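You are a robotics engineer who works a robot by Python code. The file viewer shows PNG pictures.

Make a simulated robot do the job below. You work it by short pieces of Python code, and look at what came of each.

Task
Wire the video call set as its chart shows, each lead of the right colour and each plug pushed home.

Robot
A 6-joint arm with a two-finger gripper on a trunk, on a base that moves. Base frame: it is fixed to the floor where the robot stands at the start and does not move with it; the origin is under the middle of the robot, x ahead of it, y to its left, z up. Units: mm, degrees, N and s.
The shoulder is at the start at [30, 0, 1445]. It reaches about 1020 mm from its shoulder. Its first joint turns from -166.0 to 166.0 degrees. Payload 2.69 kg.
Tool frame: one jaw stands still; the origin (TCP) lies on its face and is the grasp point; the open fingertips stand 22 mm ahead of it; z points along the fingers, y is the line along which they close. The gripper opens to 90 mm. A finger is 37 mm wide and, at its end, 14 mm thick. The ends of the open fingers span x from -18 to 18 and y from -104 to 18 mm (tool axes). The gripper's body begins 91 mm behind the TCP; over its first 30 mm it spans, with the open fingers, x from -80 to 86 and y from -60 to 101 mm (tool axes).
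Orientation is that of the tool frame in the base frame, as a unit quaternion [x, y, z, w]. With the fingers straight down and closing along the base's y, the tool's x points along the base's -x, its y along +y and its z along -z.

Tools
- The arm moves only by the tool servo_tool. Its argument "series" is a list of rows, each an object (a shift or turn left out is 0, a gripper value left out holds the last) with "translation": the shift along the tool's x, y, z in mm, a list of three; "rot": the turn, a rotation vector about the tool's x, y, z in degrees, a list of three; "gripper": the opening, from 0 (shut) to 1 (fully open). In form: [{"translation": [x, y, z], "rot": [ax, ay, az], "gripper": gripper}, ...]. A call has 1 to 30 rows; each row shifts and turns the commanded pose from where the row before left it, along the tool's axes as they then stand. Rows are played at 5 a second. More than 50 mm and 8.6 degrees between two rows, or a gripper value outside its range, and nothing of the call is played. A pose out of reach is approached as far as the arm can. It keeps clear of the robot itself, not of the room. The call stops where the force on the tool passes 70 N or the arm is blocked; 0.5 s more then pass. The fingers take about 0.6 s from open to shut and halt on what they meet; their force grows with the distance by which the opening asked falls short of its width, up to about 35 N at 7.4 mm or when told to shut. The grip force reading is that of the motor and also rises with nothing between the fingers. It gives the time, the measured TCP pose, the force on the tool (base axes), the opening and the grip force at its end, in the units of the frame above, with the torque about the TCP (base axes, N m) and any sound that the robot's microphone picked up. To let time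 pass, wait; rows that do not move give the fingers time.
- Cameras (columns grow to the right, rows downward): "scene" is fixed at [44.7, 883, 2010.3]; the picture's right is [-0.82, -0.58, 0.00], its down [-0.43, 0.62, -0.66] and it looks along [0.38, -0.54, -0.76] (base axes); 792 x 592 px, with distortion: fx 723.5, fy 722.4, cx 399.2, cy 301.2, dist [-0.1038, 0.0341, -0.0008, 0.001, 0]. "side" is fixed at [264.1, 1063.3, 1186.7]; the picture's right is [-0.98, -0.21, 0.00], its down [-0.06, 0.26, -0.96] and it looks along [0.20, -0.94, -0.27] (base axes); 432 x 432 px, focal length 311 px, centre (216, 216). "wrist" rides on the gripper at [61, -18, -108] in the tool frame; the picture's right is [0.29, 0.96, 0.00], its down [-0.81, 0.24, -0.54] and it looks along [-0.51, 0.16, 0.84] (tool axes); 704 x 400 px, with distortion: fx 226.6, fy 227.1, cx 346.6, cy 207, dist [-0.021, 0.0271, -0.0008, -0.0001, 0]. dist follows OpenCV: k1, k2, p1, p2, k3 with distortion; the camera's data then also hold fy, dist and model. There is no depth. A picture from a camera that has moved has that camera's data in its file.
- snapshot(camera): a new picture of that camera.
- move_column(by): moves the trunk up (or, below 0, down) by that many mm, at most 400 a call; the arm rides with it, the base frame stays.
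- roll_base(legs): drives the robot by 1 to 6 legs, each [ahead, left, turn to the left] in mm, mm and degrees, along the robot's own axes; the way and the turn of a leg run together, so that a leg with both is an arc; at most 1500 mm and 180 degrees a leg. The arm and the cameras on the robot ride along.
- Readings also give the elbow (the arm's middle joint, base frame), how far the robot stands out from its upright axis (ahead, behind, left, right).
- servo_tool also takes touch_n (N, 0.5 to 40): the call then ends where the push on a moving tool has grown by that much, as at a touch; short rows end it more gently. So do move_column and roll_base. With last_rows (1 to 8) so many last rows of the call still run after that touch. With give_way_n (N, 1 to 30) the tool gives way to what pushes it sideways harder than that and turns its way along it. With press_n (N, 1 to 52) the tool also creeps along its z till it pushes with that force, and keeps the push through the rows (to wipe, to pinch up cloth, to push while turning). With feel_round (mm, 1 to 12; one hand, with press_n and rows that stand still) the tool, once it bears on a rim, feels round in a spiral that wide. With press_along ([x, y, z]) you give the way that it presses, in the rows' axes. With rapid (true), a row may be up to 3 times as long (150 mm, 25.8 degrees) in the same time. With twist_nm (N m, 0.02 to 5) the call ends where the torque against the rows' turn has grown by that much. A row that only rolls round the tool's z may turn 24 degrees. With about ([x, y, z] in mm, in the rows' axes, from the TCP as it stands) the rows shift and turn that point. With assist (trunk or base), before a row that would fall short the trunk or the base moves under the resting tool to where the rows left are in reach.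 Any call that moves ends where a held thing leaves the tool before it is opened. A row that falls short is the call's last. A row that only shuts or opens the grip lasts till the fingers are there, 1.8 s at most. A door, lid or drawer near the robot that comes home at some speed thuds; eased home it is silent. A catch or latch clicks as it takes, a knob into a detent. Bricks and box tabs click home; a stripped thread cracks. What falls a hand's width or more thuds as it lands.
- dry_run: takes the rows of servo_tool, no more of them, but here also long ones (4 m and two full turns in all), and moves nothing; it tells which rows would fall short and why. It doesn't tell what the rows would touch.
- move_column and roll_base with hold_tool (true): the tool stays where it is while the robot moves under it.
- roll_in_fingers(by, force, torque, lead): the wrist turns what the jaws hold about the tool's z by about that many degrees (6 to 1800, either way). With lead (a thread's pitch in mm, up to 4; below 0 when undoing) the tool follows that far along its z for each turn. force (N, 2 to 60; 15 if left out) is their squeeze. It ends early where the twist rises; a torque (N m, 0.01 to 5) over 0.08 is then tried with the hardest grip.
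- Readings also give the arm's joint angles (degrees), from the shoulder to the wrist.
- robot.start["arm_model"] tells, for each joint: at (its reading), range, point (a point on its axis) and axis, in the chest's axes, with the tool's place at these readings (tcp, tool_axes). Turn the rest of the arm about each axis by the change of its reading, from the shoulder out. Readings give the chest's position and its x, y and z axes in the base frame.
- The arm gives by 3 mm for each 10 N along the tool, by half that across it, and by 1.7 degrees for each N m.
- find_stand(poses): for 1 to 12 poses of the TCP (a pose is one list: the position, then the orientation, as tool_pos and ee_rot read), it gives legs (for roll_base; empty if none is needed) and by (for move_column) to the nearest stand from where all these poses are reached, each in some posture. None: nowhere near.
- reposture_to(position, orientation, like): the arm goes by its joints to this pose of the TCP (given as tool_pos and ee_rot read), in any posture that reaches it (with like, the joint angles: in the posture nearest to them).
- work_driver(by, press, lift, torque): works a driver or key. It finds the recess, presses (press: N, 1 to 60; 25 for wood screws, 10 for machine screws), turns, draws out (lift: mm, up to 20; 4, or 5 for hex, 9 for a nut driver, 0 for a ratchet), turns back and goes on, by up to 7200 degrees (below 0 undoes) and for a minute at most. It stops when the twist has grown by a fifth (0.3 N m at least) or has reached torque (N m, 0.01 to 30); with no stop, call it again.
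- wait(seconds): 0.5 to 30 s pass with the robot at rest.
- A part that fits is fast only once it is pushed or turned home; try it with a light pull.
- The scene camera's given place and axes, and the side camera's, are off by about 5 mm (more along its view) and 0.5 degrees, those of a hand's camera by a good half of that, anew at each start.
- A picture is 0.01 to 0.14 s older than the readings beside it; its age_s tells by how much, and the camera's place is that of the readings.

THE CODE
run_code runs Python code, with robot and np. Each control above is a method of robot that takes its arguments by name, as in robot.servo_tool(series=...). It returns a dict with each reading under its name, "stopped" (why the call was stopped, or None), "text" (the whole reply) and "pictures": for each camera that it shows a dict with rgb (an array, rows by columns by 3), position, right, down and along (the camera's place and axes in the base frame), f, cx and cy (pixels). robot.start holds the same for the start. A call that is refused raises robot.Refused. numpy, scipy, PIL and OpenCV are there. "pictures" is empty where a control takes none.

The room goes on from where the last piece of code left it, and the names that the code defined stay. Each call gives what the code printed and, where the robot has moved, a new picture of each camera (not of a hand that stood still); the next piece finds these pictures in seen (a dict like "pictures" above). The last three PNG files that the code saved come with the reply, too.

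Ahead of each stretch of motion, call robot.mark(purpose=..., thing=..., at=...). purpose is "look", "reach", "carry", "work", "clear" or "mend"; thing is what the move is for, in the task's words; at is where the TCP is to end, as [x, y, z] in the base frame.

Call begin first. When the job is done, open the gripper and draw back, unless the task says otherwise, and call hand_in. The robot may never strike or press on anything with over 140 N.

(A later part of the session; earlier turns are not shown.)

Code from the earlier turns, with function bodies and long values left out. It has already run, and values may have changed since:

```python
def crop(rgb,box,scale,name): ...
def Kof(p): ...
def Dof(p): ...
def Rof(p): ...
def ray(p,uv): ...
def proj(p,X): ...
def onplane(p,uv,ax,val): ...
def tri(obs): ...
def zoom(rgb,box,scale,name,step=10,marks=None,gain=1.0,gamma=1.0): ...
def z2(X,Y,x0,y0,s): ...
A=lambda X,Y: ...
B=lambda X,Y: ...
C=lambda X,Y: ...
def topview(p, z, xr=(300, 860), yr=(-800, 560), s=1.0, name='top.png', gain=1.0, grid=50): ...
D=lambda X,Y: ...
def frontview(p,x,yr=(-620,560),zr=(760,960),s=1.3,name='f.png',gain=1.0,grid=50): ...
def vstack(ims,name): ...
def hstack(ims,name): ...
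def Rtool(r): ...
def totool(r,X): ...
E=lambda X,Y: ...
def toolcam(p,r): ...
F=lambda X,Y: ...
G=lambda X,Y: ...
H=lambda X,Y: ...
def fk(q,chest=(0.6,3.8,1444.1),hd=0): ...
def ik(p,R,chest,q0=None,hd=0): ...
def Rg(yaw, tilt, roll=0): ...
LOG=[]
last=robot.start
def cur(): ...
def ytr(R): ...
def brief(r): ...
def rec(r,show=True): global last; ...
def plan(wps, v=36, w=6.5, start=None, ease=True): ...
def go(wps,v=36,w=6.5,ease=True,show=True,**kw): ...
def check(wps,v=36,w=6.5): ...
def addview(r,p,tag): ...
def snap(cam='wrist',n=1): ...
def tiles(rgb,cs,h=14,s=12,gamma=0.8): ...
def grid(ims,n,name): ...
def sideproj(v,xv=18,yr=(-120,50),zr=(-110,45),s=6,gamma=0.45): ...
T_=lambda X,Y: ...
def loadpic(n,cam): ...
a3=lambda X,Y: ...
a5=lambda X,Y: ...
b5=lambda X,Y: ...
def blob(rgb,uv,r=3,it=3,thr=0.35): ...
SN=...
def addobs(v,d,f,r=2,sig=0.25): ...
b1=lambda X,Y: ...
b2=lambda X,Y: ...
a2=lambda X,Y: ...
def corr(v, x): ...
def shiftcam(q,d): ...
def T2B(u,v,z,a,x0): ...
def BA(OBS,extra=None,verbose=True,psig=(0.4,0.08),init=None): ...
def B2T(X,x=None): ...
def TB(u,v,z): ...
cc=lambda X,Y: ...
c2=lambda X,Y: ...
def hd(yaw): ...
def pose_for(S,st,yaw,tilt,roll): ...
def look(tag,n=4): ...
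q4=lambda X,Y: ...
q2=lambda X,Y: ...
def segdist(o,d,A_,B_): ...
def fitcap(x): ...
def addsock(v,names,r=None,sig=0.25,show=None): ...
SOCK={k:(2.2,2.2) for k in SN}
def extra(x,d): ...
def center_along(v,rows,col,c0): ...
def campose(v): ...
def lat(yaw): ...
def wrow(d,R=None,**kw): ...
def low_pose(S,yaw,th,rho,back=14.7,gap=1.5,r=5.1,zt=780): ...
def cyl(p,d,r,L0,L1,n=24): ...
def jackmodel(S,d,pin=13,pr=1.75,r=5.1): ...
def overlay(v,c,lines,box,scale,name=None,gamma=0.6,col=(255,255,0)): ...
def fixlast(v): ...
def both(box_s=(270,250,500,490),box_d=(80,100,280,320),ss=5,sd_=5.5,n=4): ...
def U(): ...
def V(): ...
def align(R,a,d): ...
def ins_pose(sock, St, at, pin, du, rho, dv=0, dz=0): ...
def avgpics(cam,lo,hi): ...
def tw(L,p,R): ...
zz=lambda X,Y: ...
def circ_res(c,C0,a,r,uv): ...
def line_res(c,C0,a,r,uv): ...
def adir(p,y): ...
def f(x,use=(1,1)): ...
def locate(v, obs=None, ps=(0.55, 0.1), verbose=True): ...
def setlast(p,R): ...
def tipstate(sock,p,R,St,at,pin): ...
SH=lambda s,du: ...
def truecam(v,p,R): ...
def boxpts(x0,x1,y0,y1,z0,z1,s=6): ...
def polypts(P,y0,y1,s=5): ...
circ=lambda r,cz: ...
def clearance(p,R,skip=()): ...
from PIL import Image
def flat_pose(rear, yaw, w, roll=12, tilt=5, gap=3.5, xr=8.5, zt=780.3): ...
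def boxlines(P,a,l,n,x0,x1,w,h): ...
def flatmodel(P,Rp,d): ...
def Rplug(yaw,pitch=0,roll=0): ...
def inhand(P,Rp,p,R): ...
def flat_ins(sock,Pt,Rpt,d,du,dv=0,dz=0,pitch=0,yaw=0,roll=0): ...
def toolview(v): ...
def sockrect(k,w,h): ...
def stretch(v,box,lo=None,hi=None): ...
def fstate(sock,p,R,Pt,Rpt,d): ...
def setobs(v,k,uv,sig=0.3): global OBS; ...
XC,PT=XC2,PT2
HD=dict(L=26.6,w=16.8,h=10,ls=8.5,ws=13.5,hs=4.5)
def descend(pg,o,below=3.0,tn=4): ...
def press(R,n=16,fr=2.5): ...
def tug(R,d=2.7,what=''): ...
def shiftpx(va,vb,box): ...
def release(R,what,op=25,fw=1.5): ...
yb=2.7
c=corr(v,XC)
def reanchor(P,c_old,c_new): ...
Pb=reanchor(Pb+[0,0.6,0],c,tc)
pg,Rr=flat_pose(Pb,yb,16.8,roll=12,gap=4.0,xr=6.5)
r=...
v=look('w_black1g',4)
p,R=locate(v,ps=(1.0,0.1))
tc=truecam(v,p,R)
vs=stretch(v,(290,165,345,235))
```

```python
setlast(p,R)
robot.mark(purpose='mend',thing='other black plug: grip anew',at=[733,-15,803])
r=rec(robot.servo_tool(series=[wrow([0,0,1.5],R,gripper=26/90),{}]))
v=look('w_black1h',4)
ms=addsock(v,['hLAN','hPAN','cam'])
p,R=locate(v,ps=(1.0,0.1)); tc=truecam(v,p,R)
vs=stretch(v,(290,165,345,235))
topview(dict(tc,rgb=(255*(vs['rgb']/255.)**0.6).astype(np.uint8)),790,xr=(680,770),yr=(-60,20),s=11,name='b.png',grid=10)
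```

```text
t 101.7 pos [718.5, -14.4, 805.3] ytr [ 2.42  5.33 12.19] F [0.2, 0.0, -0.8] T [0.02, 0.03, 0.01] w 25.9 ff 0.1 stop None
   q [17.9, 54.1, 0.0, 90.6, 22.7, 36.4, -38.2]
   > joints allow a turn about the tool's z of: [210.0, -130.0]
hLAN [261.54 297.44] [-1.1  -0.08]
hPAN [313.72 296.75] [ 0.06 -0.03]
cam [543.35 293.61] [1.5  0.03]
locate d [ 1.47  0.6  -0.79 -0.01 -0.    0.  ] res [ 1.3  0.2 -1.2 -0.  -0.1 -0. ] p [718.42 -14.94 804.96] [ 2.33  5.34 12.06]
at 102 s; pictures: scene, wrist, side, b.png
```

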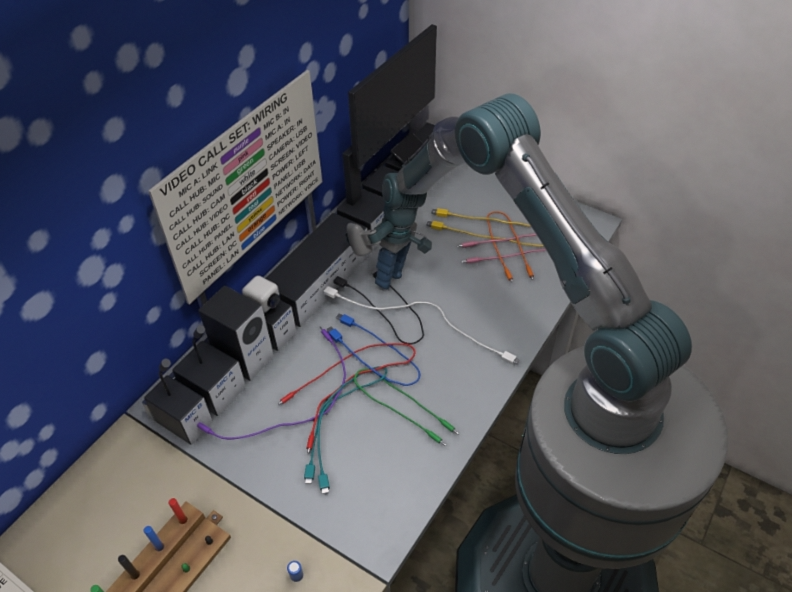

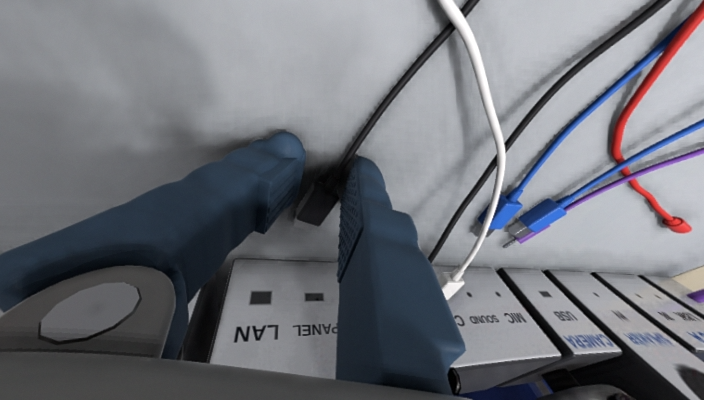

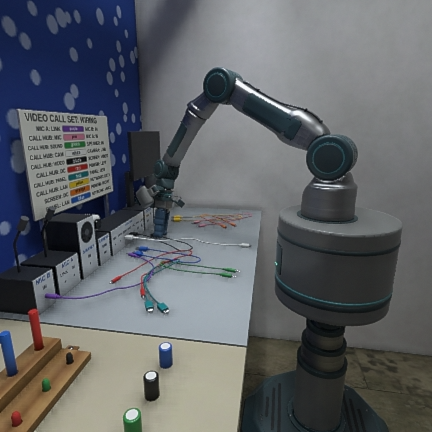

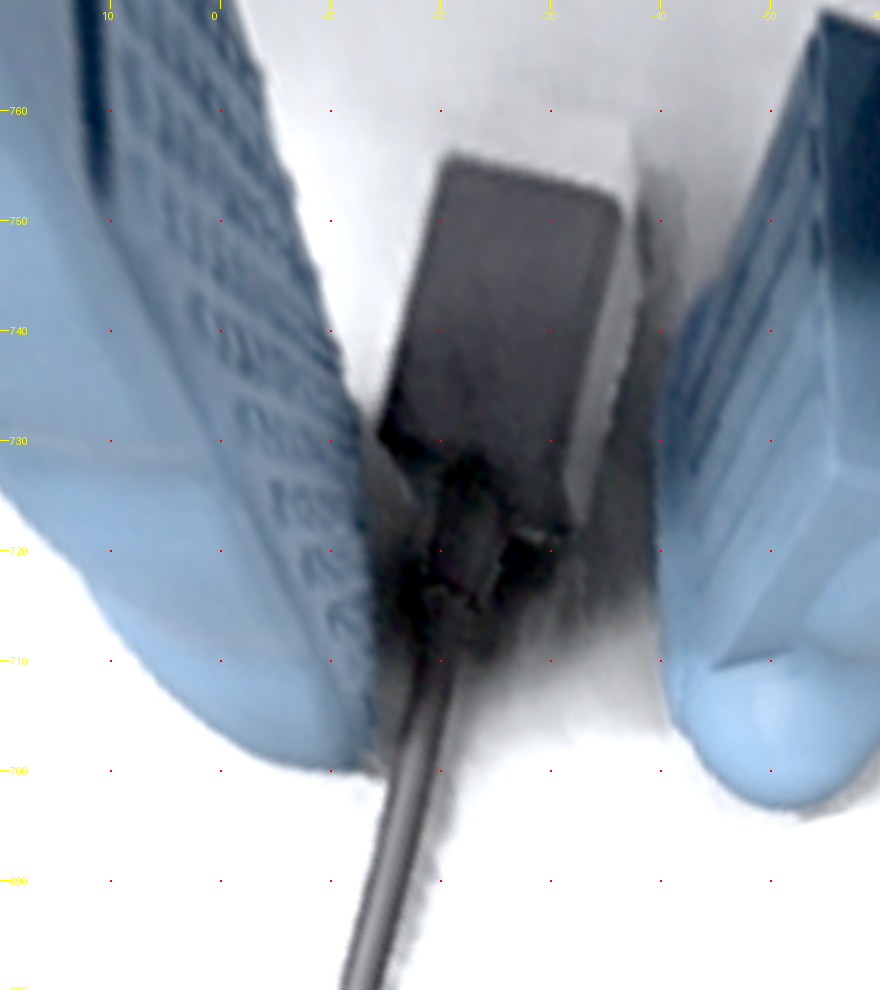

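```python
Pb=np.array([728.0,-22.4,785.3]); yb=-13.5
setlast(p,R)
pg,Rr=flat_pose(Pb,yb,16.8,roll=12,gap=4.0,xr=7); print(pg)
rows,Q=plan([(pg+[0,0,2.2],(yb,5,12))],v=6,w=5,ease=False)
r=rec(robot.servo_tool(series=rows+[wrow([0,0,-1.3],Rr)]*4,touch_n=4))
v=look('w_black1i',4)
ms=addsock(v,['hPAN','cam'])
p,R=locate(v,ps=(1.0,0.1)); tc=truecam(v,p,R)
overlay(stretch(v,(310,165,345,225)),tc,flatmodel(Pb,Rplug(yb),HD),(290,150,360,230),12,'a.png',gamma=0.6)
```

```text
[734.64 -16.24 803.19]
t 103.8 pos [734.2, -16.1, 803.3] ytr [-13.23   5.1   12.05] F [-1.2, 0.1, 2.4] T [-0.06, 0.06, -0.03] w 25.3 ff 0.0 stop stopped in row 8: the force on the tool changed by as much as was asked; the commanded pose now lies on the row's line, as far along as the tool got
   q [17.2, 54.4, 0.0, 90.0, 22.7, 33.2, -22.2]
   > joints allow a turn about the tool's z of: [190.0, -150.0]
   > stopped in row 8: the force on the tool changed by as much as was asked; the commanded pose now lies on the row's line, as far along as the tool got
hPAN [348.37 283.81] [-7.21 -7.6 ]
cam [646.07 242.51] [-0.66  0.81]
locate d [-0.47  0.17 -0.18 -0.01  0.01  0.03] res [ 0.1 -0.2] p [734.42 -16.51 803.99] [-13.34   5.1   11.92]
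at 104 s; pictures: scene, wrist, side, a.png
```

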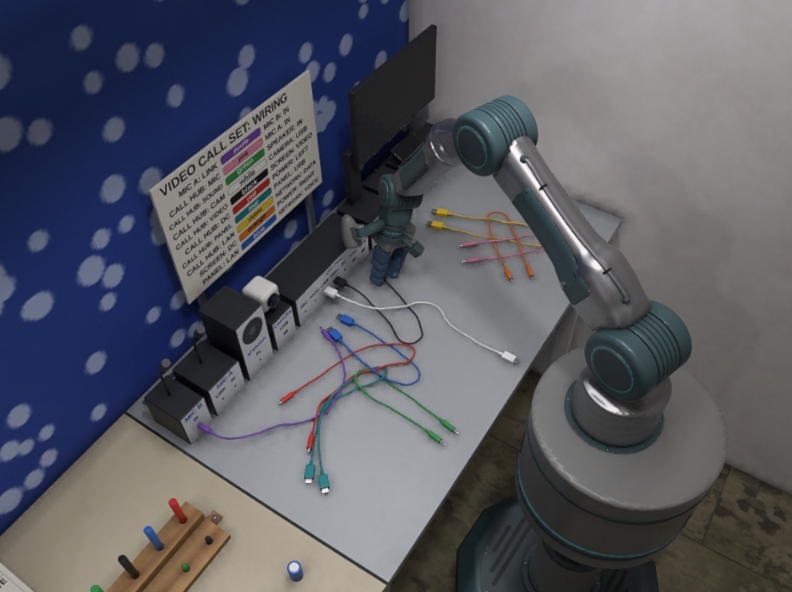

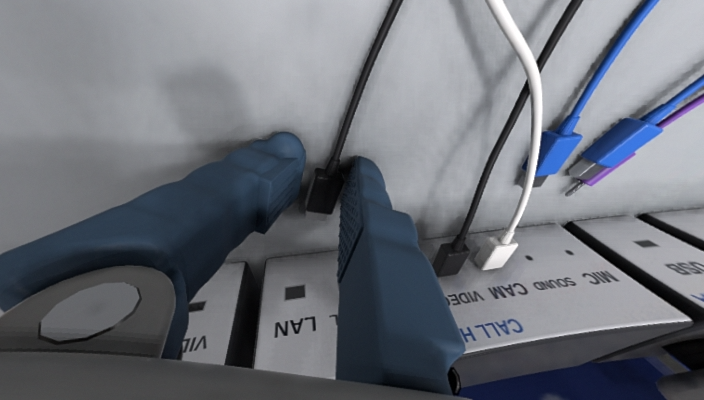

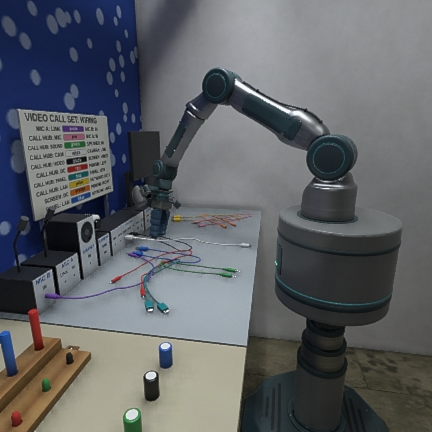

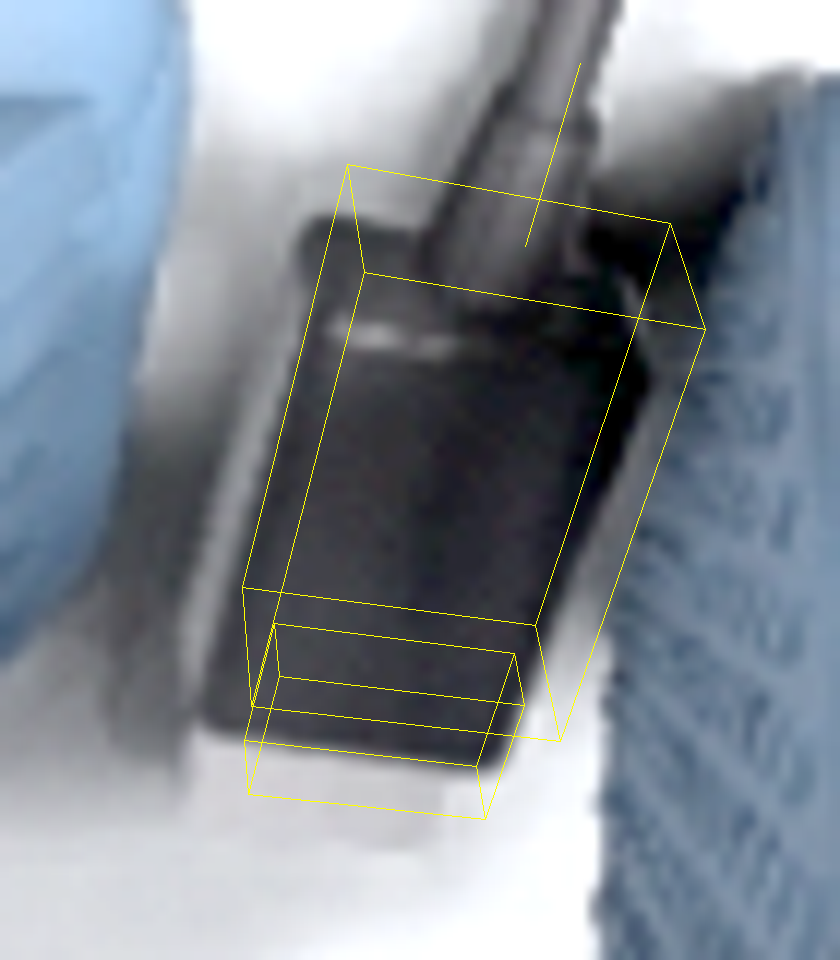

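```python
r=rec(robot.servo_tool(series=[wrow([0,0,-0.7],gripper=21.5/90),{'gripper':0},{}]))
v=look('w_black1j',4)
ms=addsock(v,['hLAN','hSND','hMIC','cam'])
p,R=locate(v,ps=(1.0,0.1)); tc=truecam(v,p,R)
Pt=np.array([4.0,-10.3,14.8]); Rpt=inhand(Pb,Rplug(ytr(R)[0],0,-1),p,R)[1]
overlay(stretch(v,(310,165,345,225)),toolview(v),flatmodel(Pt,Rpt,HD),(290,150,360,230),12,'a.png',gamma=0.6)
```

```text
t 105.0 pos [735.1, -16.2, 802.7] ytr [-13.37   4.75  11.89] F [0.0, 0.1, -0.7] T [0.02, 0.02, -0.01] w 0.2 ff 27.1 stop None
   q [17.3, 54.6, 0.0, 89.8, 22.7, 33.4, -22.2]
   > mean force: [0.33, -0.1, -0.41]
   > joints allow a turn about the tool's z of: [190.0, -150.0]
hLAN [296.26 294.79] [-1.   -0.71]
hSND [531.38 259.64] [-1.1  -1.07]
hMIC [571.82 254.15] [-0.94 -1.06]
cam [648.94 245.21] [-1.2  -1.04]
locate d [ 0.37  0.63  0.42  0.06 -0.01 -0.03] res [ 0.  -0.3  0.4  0.4 -0.2  0.2 -0.1 -0.1] p [735.28 -16.31 802.49] [-13.28   4.82  11.97]
at 105 s; pictures: scene, wrist, side, a.png
```

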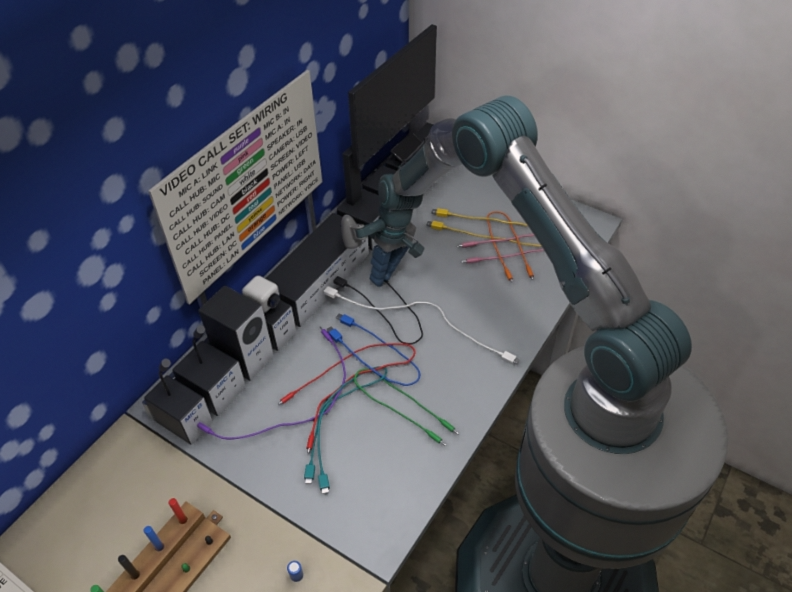

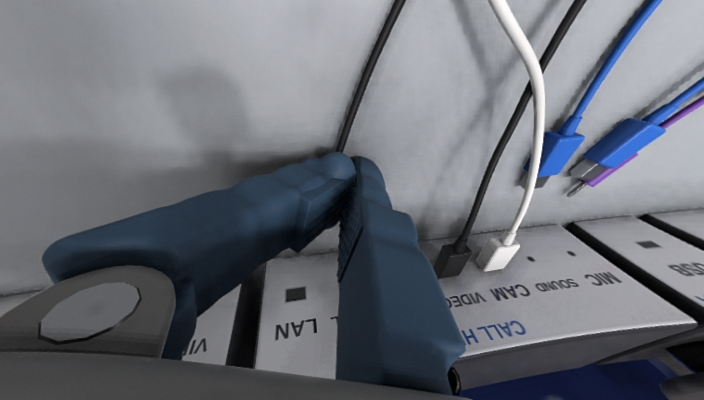

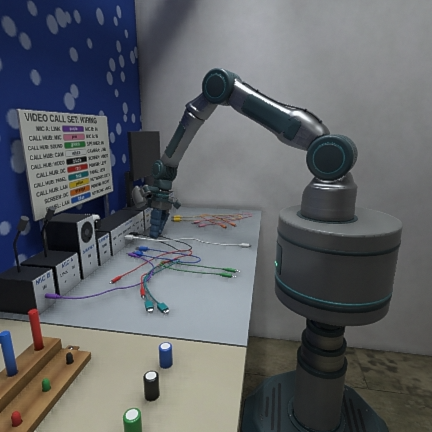

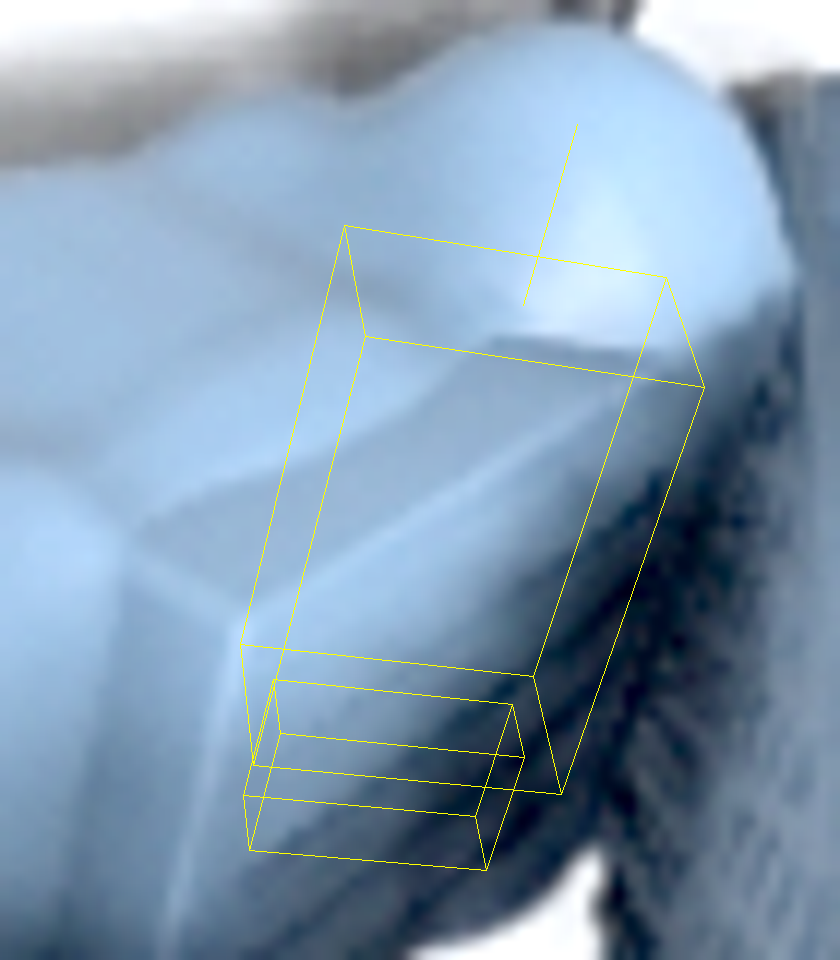

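```python
setlast(p,R)
Pb=np.array([730,-23.5,785.3])
pg,Rr=flat_pose(Pb,yb,16.8,roll=20,gap=6.5,xr=7); print(pg)
robot.mark(purpose='mend',thing='other black plug: grip anew',at=pg.tolist())
r=go([(p+[0.5,1.5,4],None,25),(pg+[0,0,7],(yb,5,20))],v=5,w=4,ease=False)
v=look('w_black1k',4)
ms=addsock(v,['hLAN','hSND','hMIC','cam'])
p,R=locate(v,ps=(1.0,0.1)); tc=truecam(v,p,R)
overlay(stretch(v,(310,165,345,225)),tc,flatmodel(Pb,Rplug(yb),HD),(285,140,365,230),11,'a.png',gamma=0.6)
```

```text
[736.49 -17.96 802.29]
t 106.1 pos [736.4, -18.6, 810.8] ytr [-13.31   5.28  19.75] F [0.5, -0.2, -0.2] T [-0.01, -0.04, -0.03] w 24.8 ff 0.0 stop None
   q [20.3, 54.9, 0.0, 89.3, 34.4, 37.6, -33.9]
   > joints allow a turn about the tool's z of: [200.0, -140.0]
   rows 3 err [-0.09 -0.64  1.51] [ 0.19  0.28 -0.25]
hLAN [299.46 284.04] [-0.71  0.6 ]
hSND [504.89 229.52] [0.58 0.54]
hMIC [536.16 221.36] [0.75 0.55]
cam [590.65 207.65] [0.86 0.69]
locate d [ 0.48  0.51 -0.62 -0.06  0.01  0.04] res [ 0.3  0.2 -0.3 -0.  -0.3 -0.1  0.2 -0.4] p [735.8  -17.86 810.53] [-13.41   5.32  19.76]
at 106 s; pictures: scene, wrist, side, a.png
```

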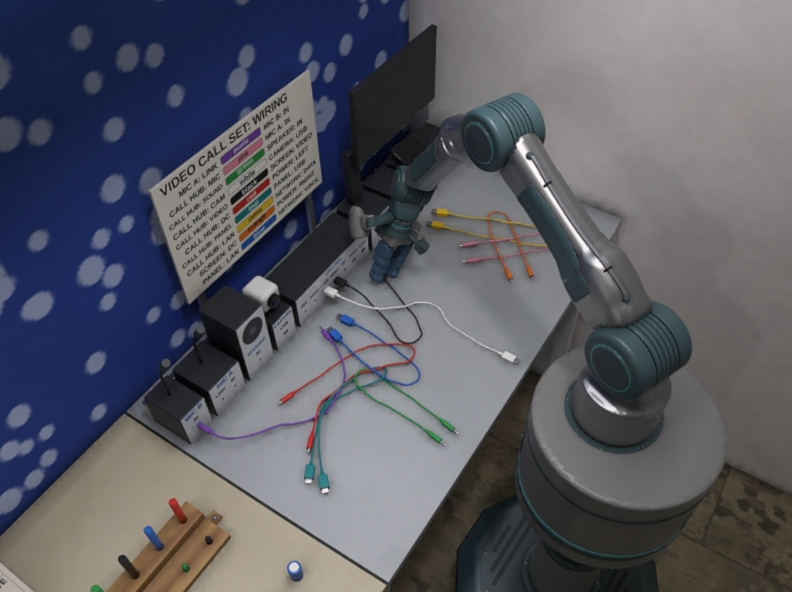

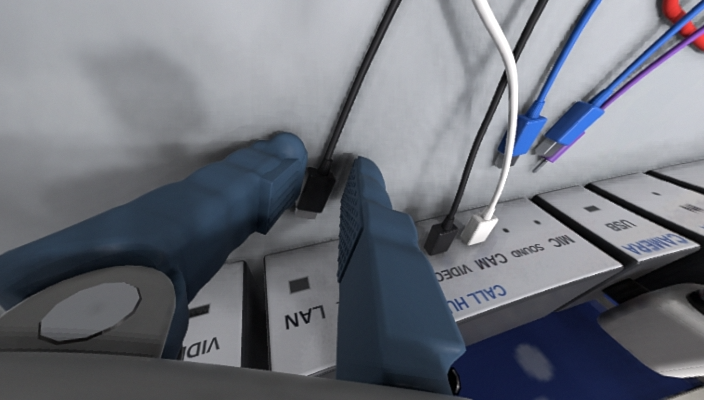

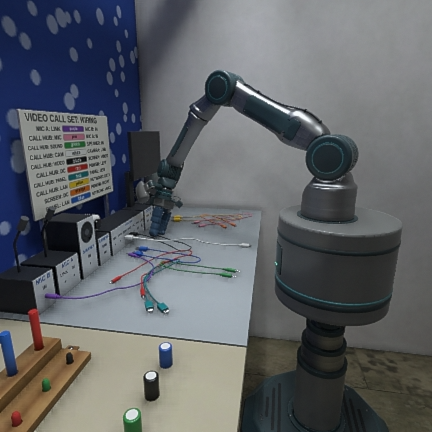

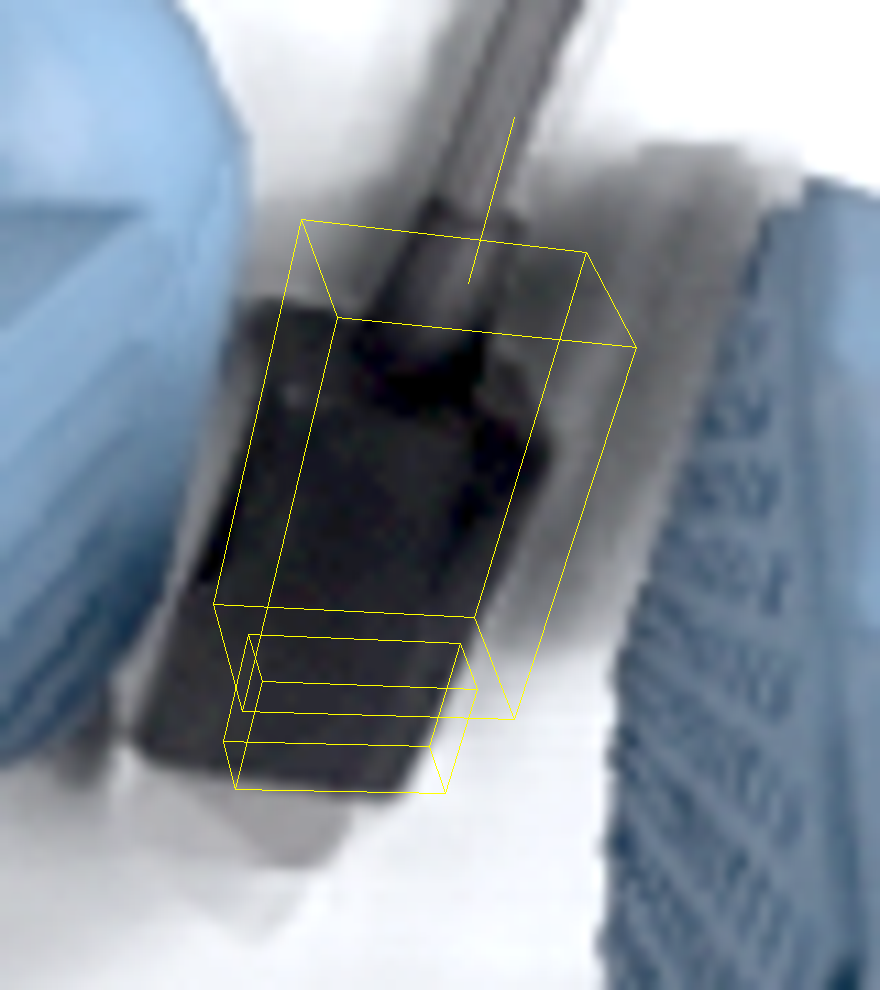

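```python
def tv(v,c,cx,cy,z=789.5,half=35,s=12,name='b.png',box=None,gamma=0.6):
    uv=proj(c,[cx,cy,z]).astype(int); box=(max(uv[0]-25,0),max(uv[1]-25,0),uv[0]+25,uv[1]+25) if box is None else box
    vs=stretch(v,box)
    return topview(dict(c,rgb=(255*(vs['rgb']/255.)**gamma).astype(np.uint8)),z,xr=(int(cx-half),int(cx+half)),yr=(int(cy-half),int(cy+half)),s=s,name=name,grid=10)
i1=tv(v,tc,745,-30)
Pb=np.array([733.9,-27.6,785.0]); yb=-19
overlay(stretch(v,(300,165,345,225)),tc,flatmodel(Pb,Rplug(yb),HD),(285,140,365,230),11,'a.png',gamma=0.6)
```

```text
at 106 s; pictures: b.png, a.png
```

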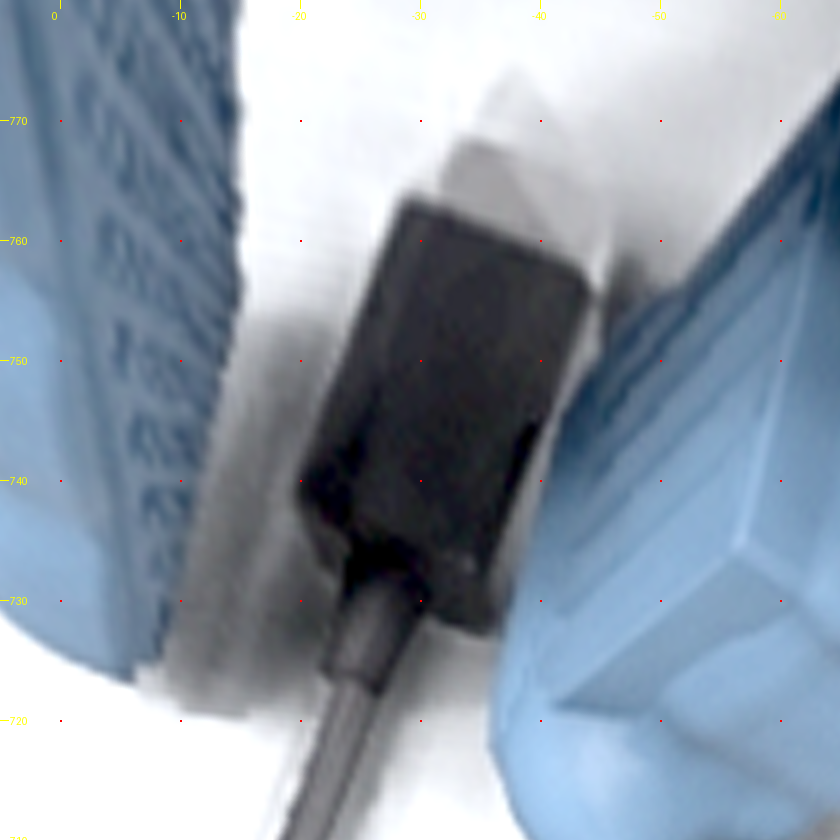

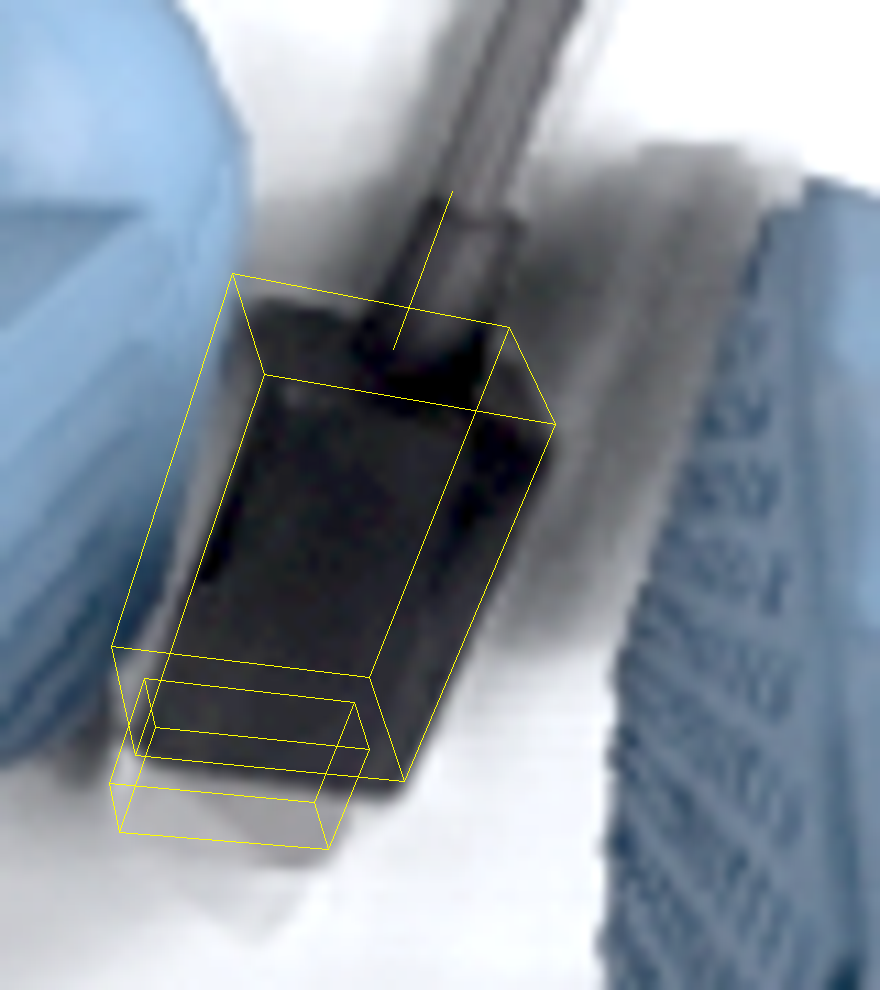

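```python
Pb=np.array([735.3,-27.0,785.0]); yb=-20.5
setlast(p,R)
pg,Rr=flat_pose(Pb,yb,16.8,roll=20,gap=6.0,xr=7.5); print(pg,clearance(pg,Rr))
rows,Q=plan([(pg+[0,0,7],(yb,5,20))],v=4,w=3.5,ease=False)
r=rec(robot.servo_tool(series=rows+[wrow([0,0,-1.4],Rr)]*7,touch_n=4))
v=look('w_black1l',4)
ms=addsock(v,['hLAN','hSND','hMIC'])
p,R=locate(v,ps=(1.0,0.1)); tc=truecam(v,p,R)
overlay(stretch(v,(310,165,345,225)),tc,flatmodel(Pb,Rplug(yb),HD),(285,140,365,230),11,'a.png',gamma=0.6)
```

```text
[742.71 -22.94 802.29] [(np.float64(27.0), 'finger', 'table'), (np.float64(40.6), 'motor', 'boxes'), (np.float64(42.4), 'grey', 'boxes')]
t 108.2 pos [743.7, -23.7, 808.1] ytr [-20.64   4.56  20.28] F [-1.0, 0.7, 2.2] T [-0.04, 0.06, -0.03] w 24.2 ff 0.1 stop stopped in row 7: the force on the tool changed by as much as was asked; the commanded pose now lies on the row's line, as far along as the tool got
   q [20.5, 55.5, 0.0, 88.6, 35.6, 36.3, -28.1]
   > joints allow a turn about the tool's z of: [200.0, -140.0]
   > stopped in row 7: the force on the tool changed by as much as was asked; the commanded pose now lies on the row's line, as far along as the tool got
hLAN [318.12 282.22] [ 1.03 -1.04]
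hSND [533.61 207.78] [ 2.18 -1.37]
hMIC [570.07 195.58] [ 2.64 -1.47]
locate d [ 1.31 -0.68 -0.27 -0.03 -0.01 -0.06] res [ 0.   0.   0.1  0.1 -0.3  0.2] p [743.54 -23.74 807.53] [-20.68   4.54  20.25]
at 108 s; pictures: scene, wrist, side, a.png
```

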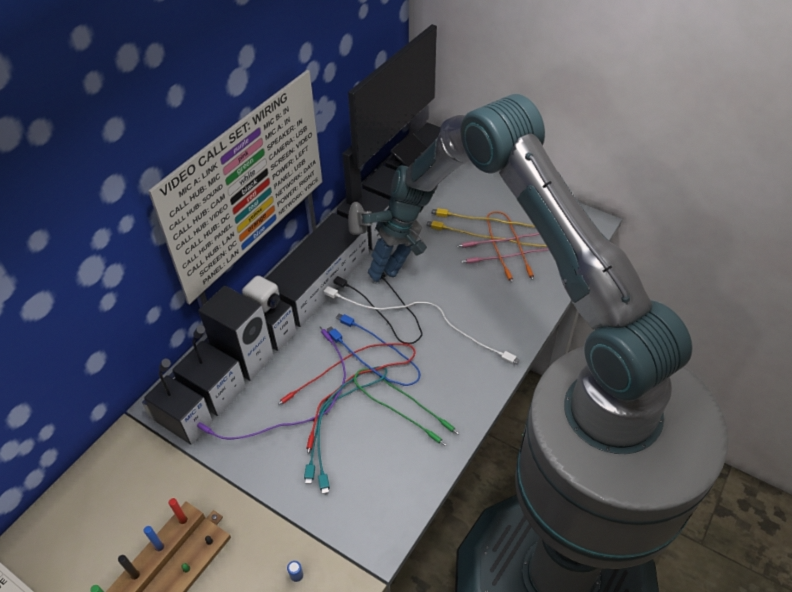

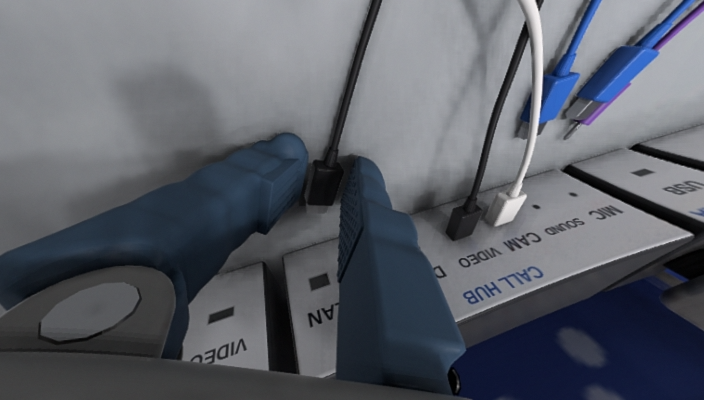

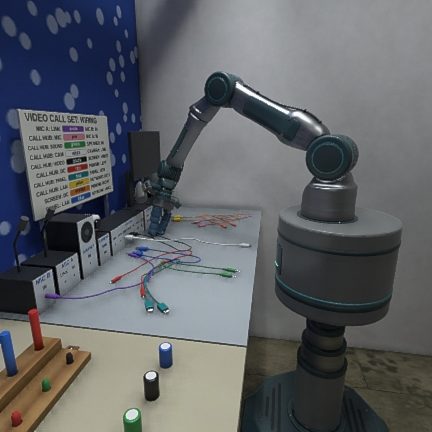

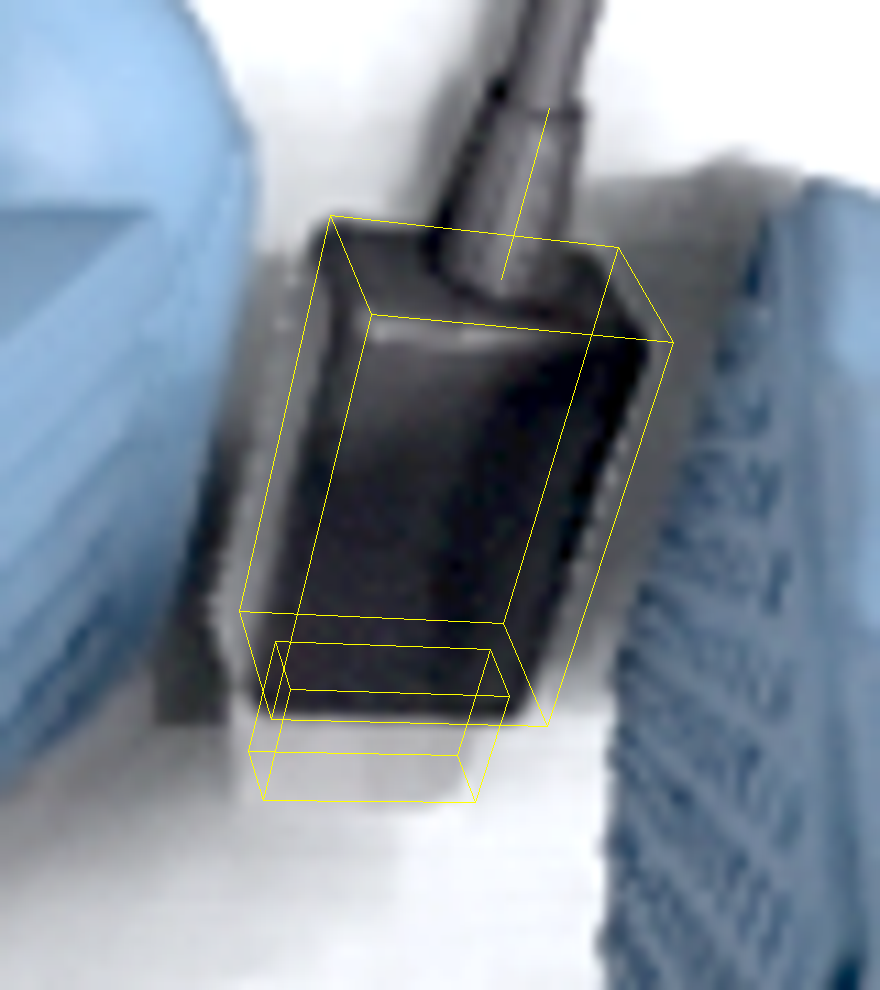

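```python
setlast(p,R)
r=rec(robot.servo_tool(series=[wrow([0,0,-2.0],R,gripper=20.5/90),wrow([0,0,-2.2],R,gripper=0),{},{},{}]))
v=look('w_black1m',4)
ms=addsock(v,['hLAN','hSND','hMIC'])
p,R=locate(v,ps=(1.0,0.1)); tc=truecam(v,p,R)
overlay(stretch(v,(310,165,345,225)),tc,flatmodel(Pb,Rplug(yb),HD),(285,140,365,230),11,'a.png',gamma=0.6)
```

```text
t 109.3 pos [742.1, -22.6, 805.0] ytr [-20.45   4.92  20.45] F [0.0, 1.5, 5.7] T [0.03, -0.02, 0.02] w 14.9 ff 34.8 stop None
   q [20.5, 55.6, 0.0, 89.0, 36.7, 35.6, -29.3]
   > mean force: [-0.16, 1.49, 6.09]
   > joints allow a turn about the tool's z of: [200.0, -140.0]
hLAN [319.11 284.35] [-0.23 -0.36]
hSND [536.41 209.26] [ 0.5  -0.97]
hMIC [573.31 196.95] [ 0.73 -1.2 ]
locate d [ 0.84  0.15 -0.12  0.05 -0.01 -0.06] res [ 0.  -0.3  0.1  0.2 -0.1  0.5] p [743.2  -23.07 805.37] [-20.56   4.95  20.39]
at 109 s; pictures: scene, wrist, side, a.png
```

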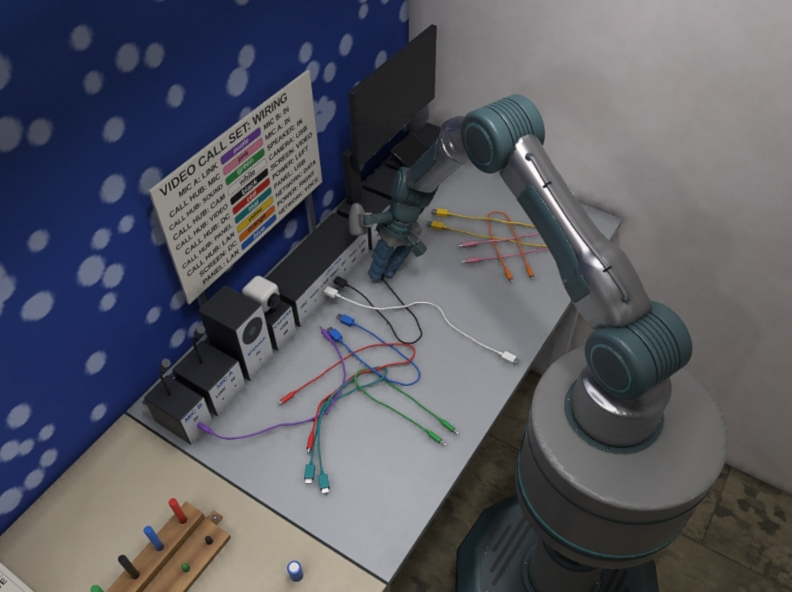

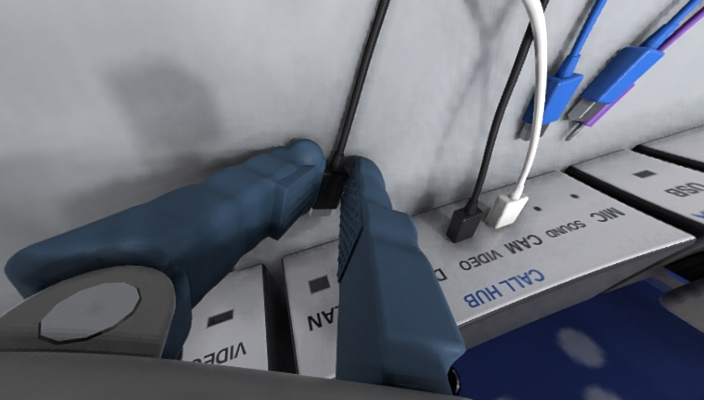

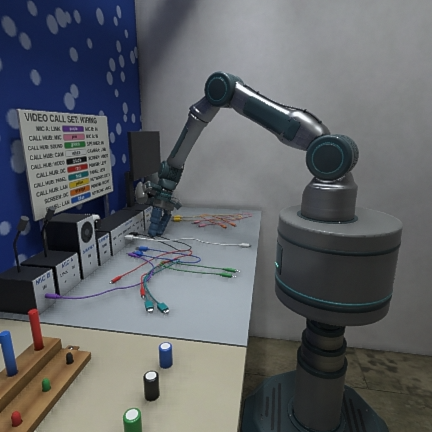

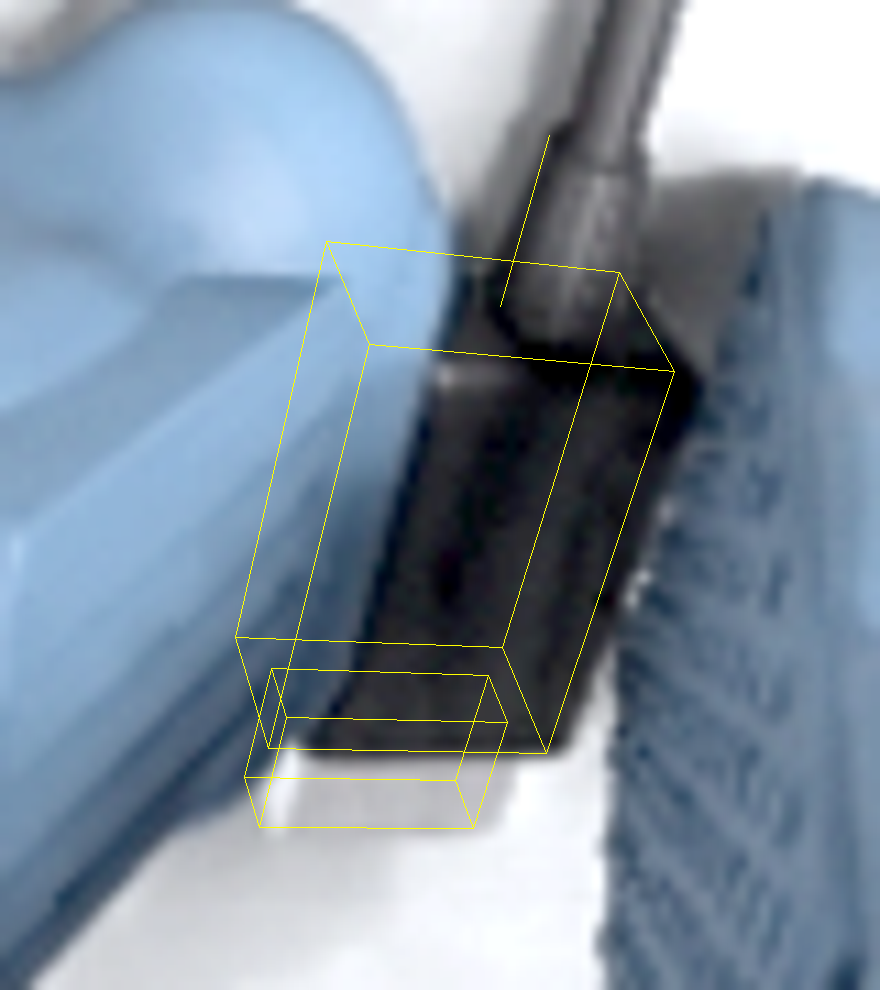

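```python
Rp=Rplug(-21.3,0,-1.5)
Pt,Rpt=inhand(Pb+0.8*hd(yb)+2.0*lat(yb)+[0,0,0.2],Rp,p,R); print(Pt)
overlay(stretch(v,(310,165,345,225)),toolview(v),flatmodel(Pt,Rpt,HD),(285,140,365,230),11,'b.png',gamma=0.6)
setlast(p,R)
pi,oi=flat_ins('sVID',Pt,Rpt,HD,-7); print(pi,oi,clearance(pi+15*U(),Rg(*oi)))
wps=[(p+[0,-2,18],None),(pi-18*U()+[0,12,0],oi),(pi,oi)]
check(wps,v=20)
print(ik(pi+20*U(),Rg(*oi),last['chest position']))
```

```text
[  6.7  -11.2   16.84]
[ 771.88 -113.33  834.85] [ 3.2   4.98 21.89] [(np.float64(5.2), 'finger', 'boxes'), (np.float64(13.4), 'grey', 'screen'), (np.float64(15.1), 'grey', 'post')]
0 [743.2  -23.42 813.52 -20.56   4.95  20.39] [ 20.23  55.11   0.    89.25  36.27  35.87 -28.55] 0.0
1 [743.45 -30.29 826.66 -19.1    4.96  20.48] [ 20.91  54.19   0.    88.51  34.79  37.99 -28.77] 0.0
2 [744.53 -44.84 830.14 -13.81   4.96  20.82] [ 22.35  55.34   0.    85.18  32.64  42.3  -32.6 ] 0.0
3 [745.93 -59.32 832.13  -8.52   4.97  21.15] [ 23.65  56.83   0.    81.42  30.55  46.66 -36.37] 0.0
4 [747.83 -74.71 833.57  -3.23   4.97  21.48] [ 24.87  58.64   0.    77.1   28.43  51.23 -40.06] 0.0
5 [750.62 -90.74 834.55   1.43   4.97  21.78] [ 25.98  60.69   0.    72.38  26.46  55.69 -43.22] 0.0
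6 [ 756.71 -105.51  834.85    3.2     4.98   21.89] [ 26.83  62.67   0.    67.93  25.25  58.83 -44.07] 0.0
7 [ 767.39 -111.39  834.85    3.2     4.98   21.89] [ 26.86  64.43   0.    64.04  24.72  60.78 -43.06] 0.0
8 [ 771.88 -113.33  834.85    3.2     4.98   21.89] [ 26.84  65.17   0.    62.41  24.52  61.58 -42.62] 0.0
(array([ 26.07,  68.06,   0.  ,  56.08,  23.97,  64.45, -40.39]), np.float64(2.7338721308604344e-13))
at 109 s; pictures: b.png
```

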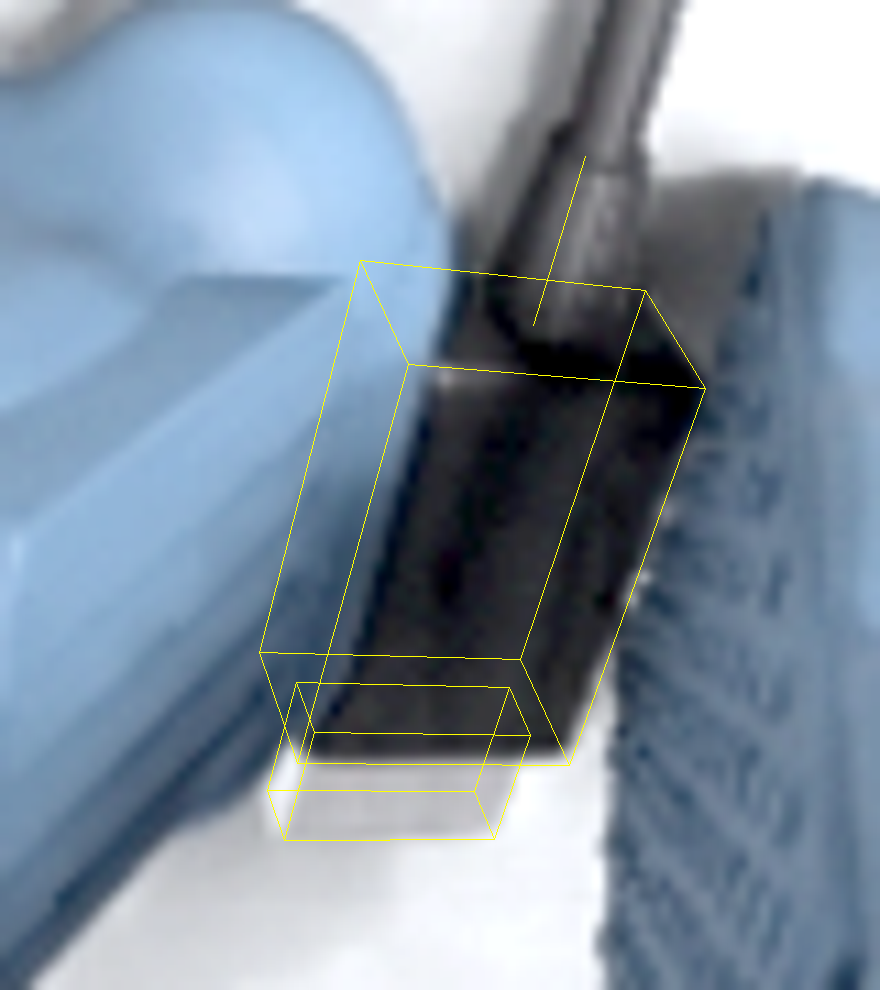

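```python
Pt=Pt+Rpt@np.array([-0.3,0.1,0])
pi,oi=flat_ins('sVID',Pt,Rpt,HD,-7,pitch=-1.5,yaw=0.5)
robot.mark(purpose='carry',thing='black plug to SCREEN: VIDEO',at=pi.tolist())
r=go([(p+[0,-2,18],None),(pi-18*U()+[0,12,0],oi),(pi,oi)],v=20)
v=look('w_sVID1',6)
c=corr(v,XC)
for k in SN: 
    uv=proj(c,PT[k]); 
    if 0<uv[0]<704: print(k,uv.round())
ms=addsock(v,['sVID','hPAN','hDC','hSND','hMIC'])
p,R=locate(v,ps=(1.0,0.1)); tc=truecam(v,p,R); box=(298,155,358,235); vs=stretch(v,(305,190,335,230))
hstack([overlay(vs,tc,flatmodel(p+R@Pt,R@Rpt,HD)+sockrect('sVID',14.8,5.5),box,12,gamma=1),overlay(vs,tc,[],box,12,gamma=0.7)],'a.png')
print(fstate('sVID',p,R,Pt,Rpt,HD))
Image.fromarray(v['rgb']).rotate(180).resize((1408,800),Image.BICUBIC).save('b.png')
```

```text
t 111.6 pos [771.3, -113.0, 832.2] ytr [ 4.26  6.42 21.59] F [0.0, 0.9, -0.9] T [0.04, 0.01, 0.01] w 14.9 ff 34.7 stop None
   q [27.2, 64.4, 0.0, 63.9, 25.3, 60.0, -44.6]
   > joints allow a turn about the tool's z of: [210.0, -120.0]
   rows 9 err [-0.34  0.71 -1.87] [-0.04 -0.18 -0.27]
micB [634. 220.]
link [618. 220.]
micA [609. 220.]
spk [588. 220.]
cam [560. 221.]
hMIC [534. 221.]
hSND [517. 221.]
hCAM [499. 221.]
hVID [478. 222.]
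hDC [454. 222.]
hPAN [425. 222.]
hLAN [392. 223.]
sVID [316. 224.]
sDC [258. 225.]
pL [103. 227.]
sVID [315.77 223.98] [-0.1  -1.01]
hPAN [425.32 222.44] [ 0.3  -0.57]
hDC [453.63 222.02] [ 0.1  -0.44]
hSND [517.27 221.09] [-0.17 -0.27]
hMIC [533.72 220.87] [ 5.69 -4.27]
locate d [ 0.71  0.06  0.2  -0.01 -0.02  0.07] res [ 0.3  0.4 -0.9 -0.1 -0.  -0.3  0.8 -0.2] p [ 771.52 -112.26  832.11] [ 4.22  6.23 21.61]
(array([-7.17,  1.39, -2.11]), array([ 0.56, -1.17, -0.26]))
at 112 s; pictures: scene, wrist, side, a.png, b.png
```

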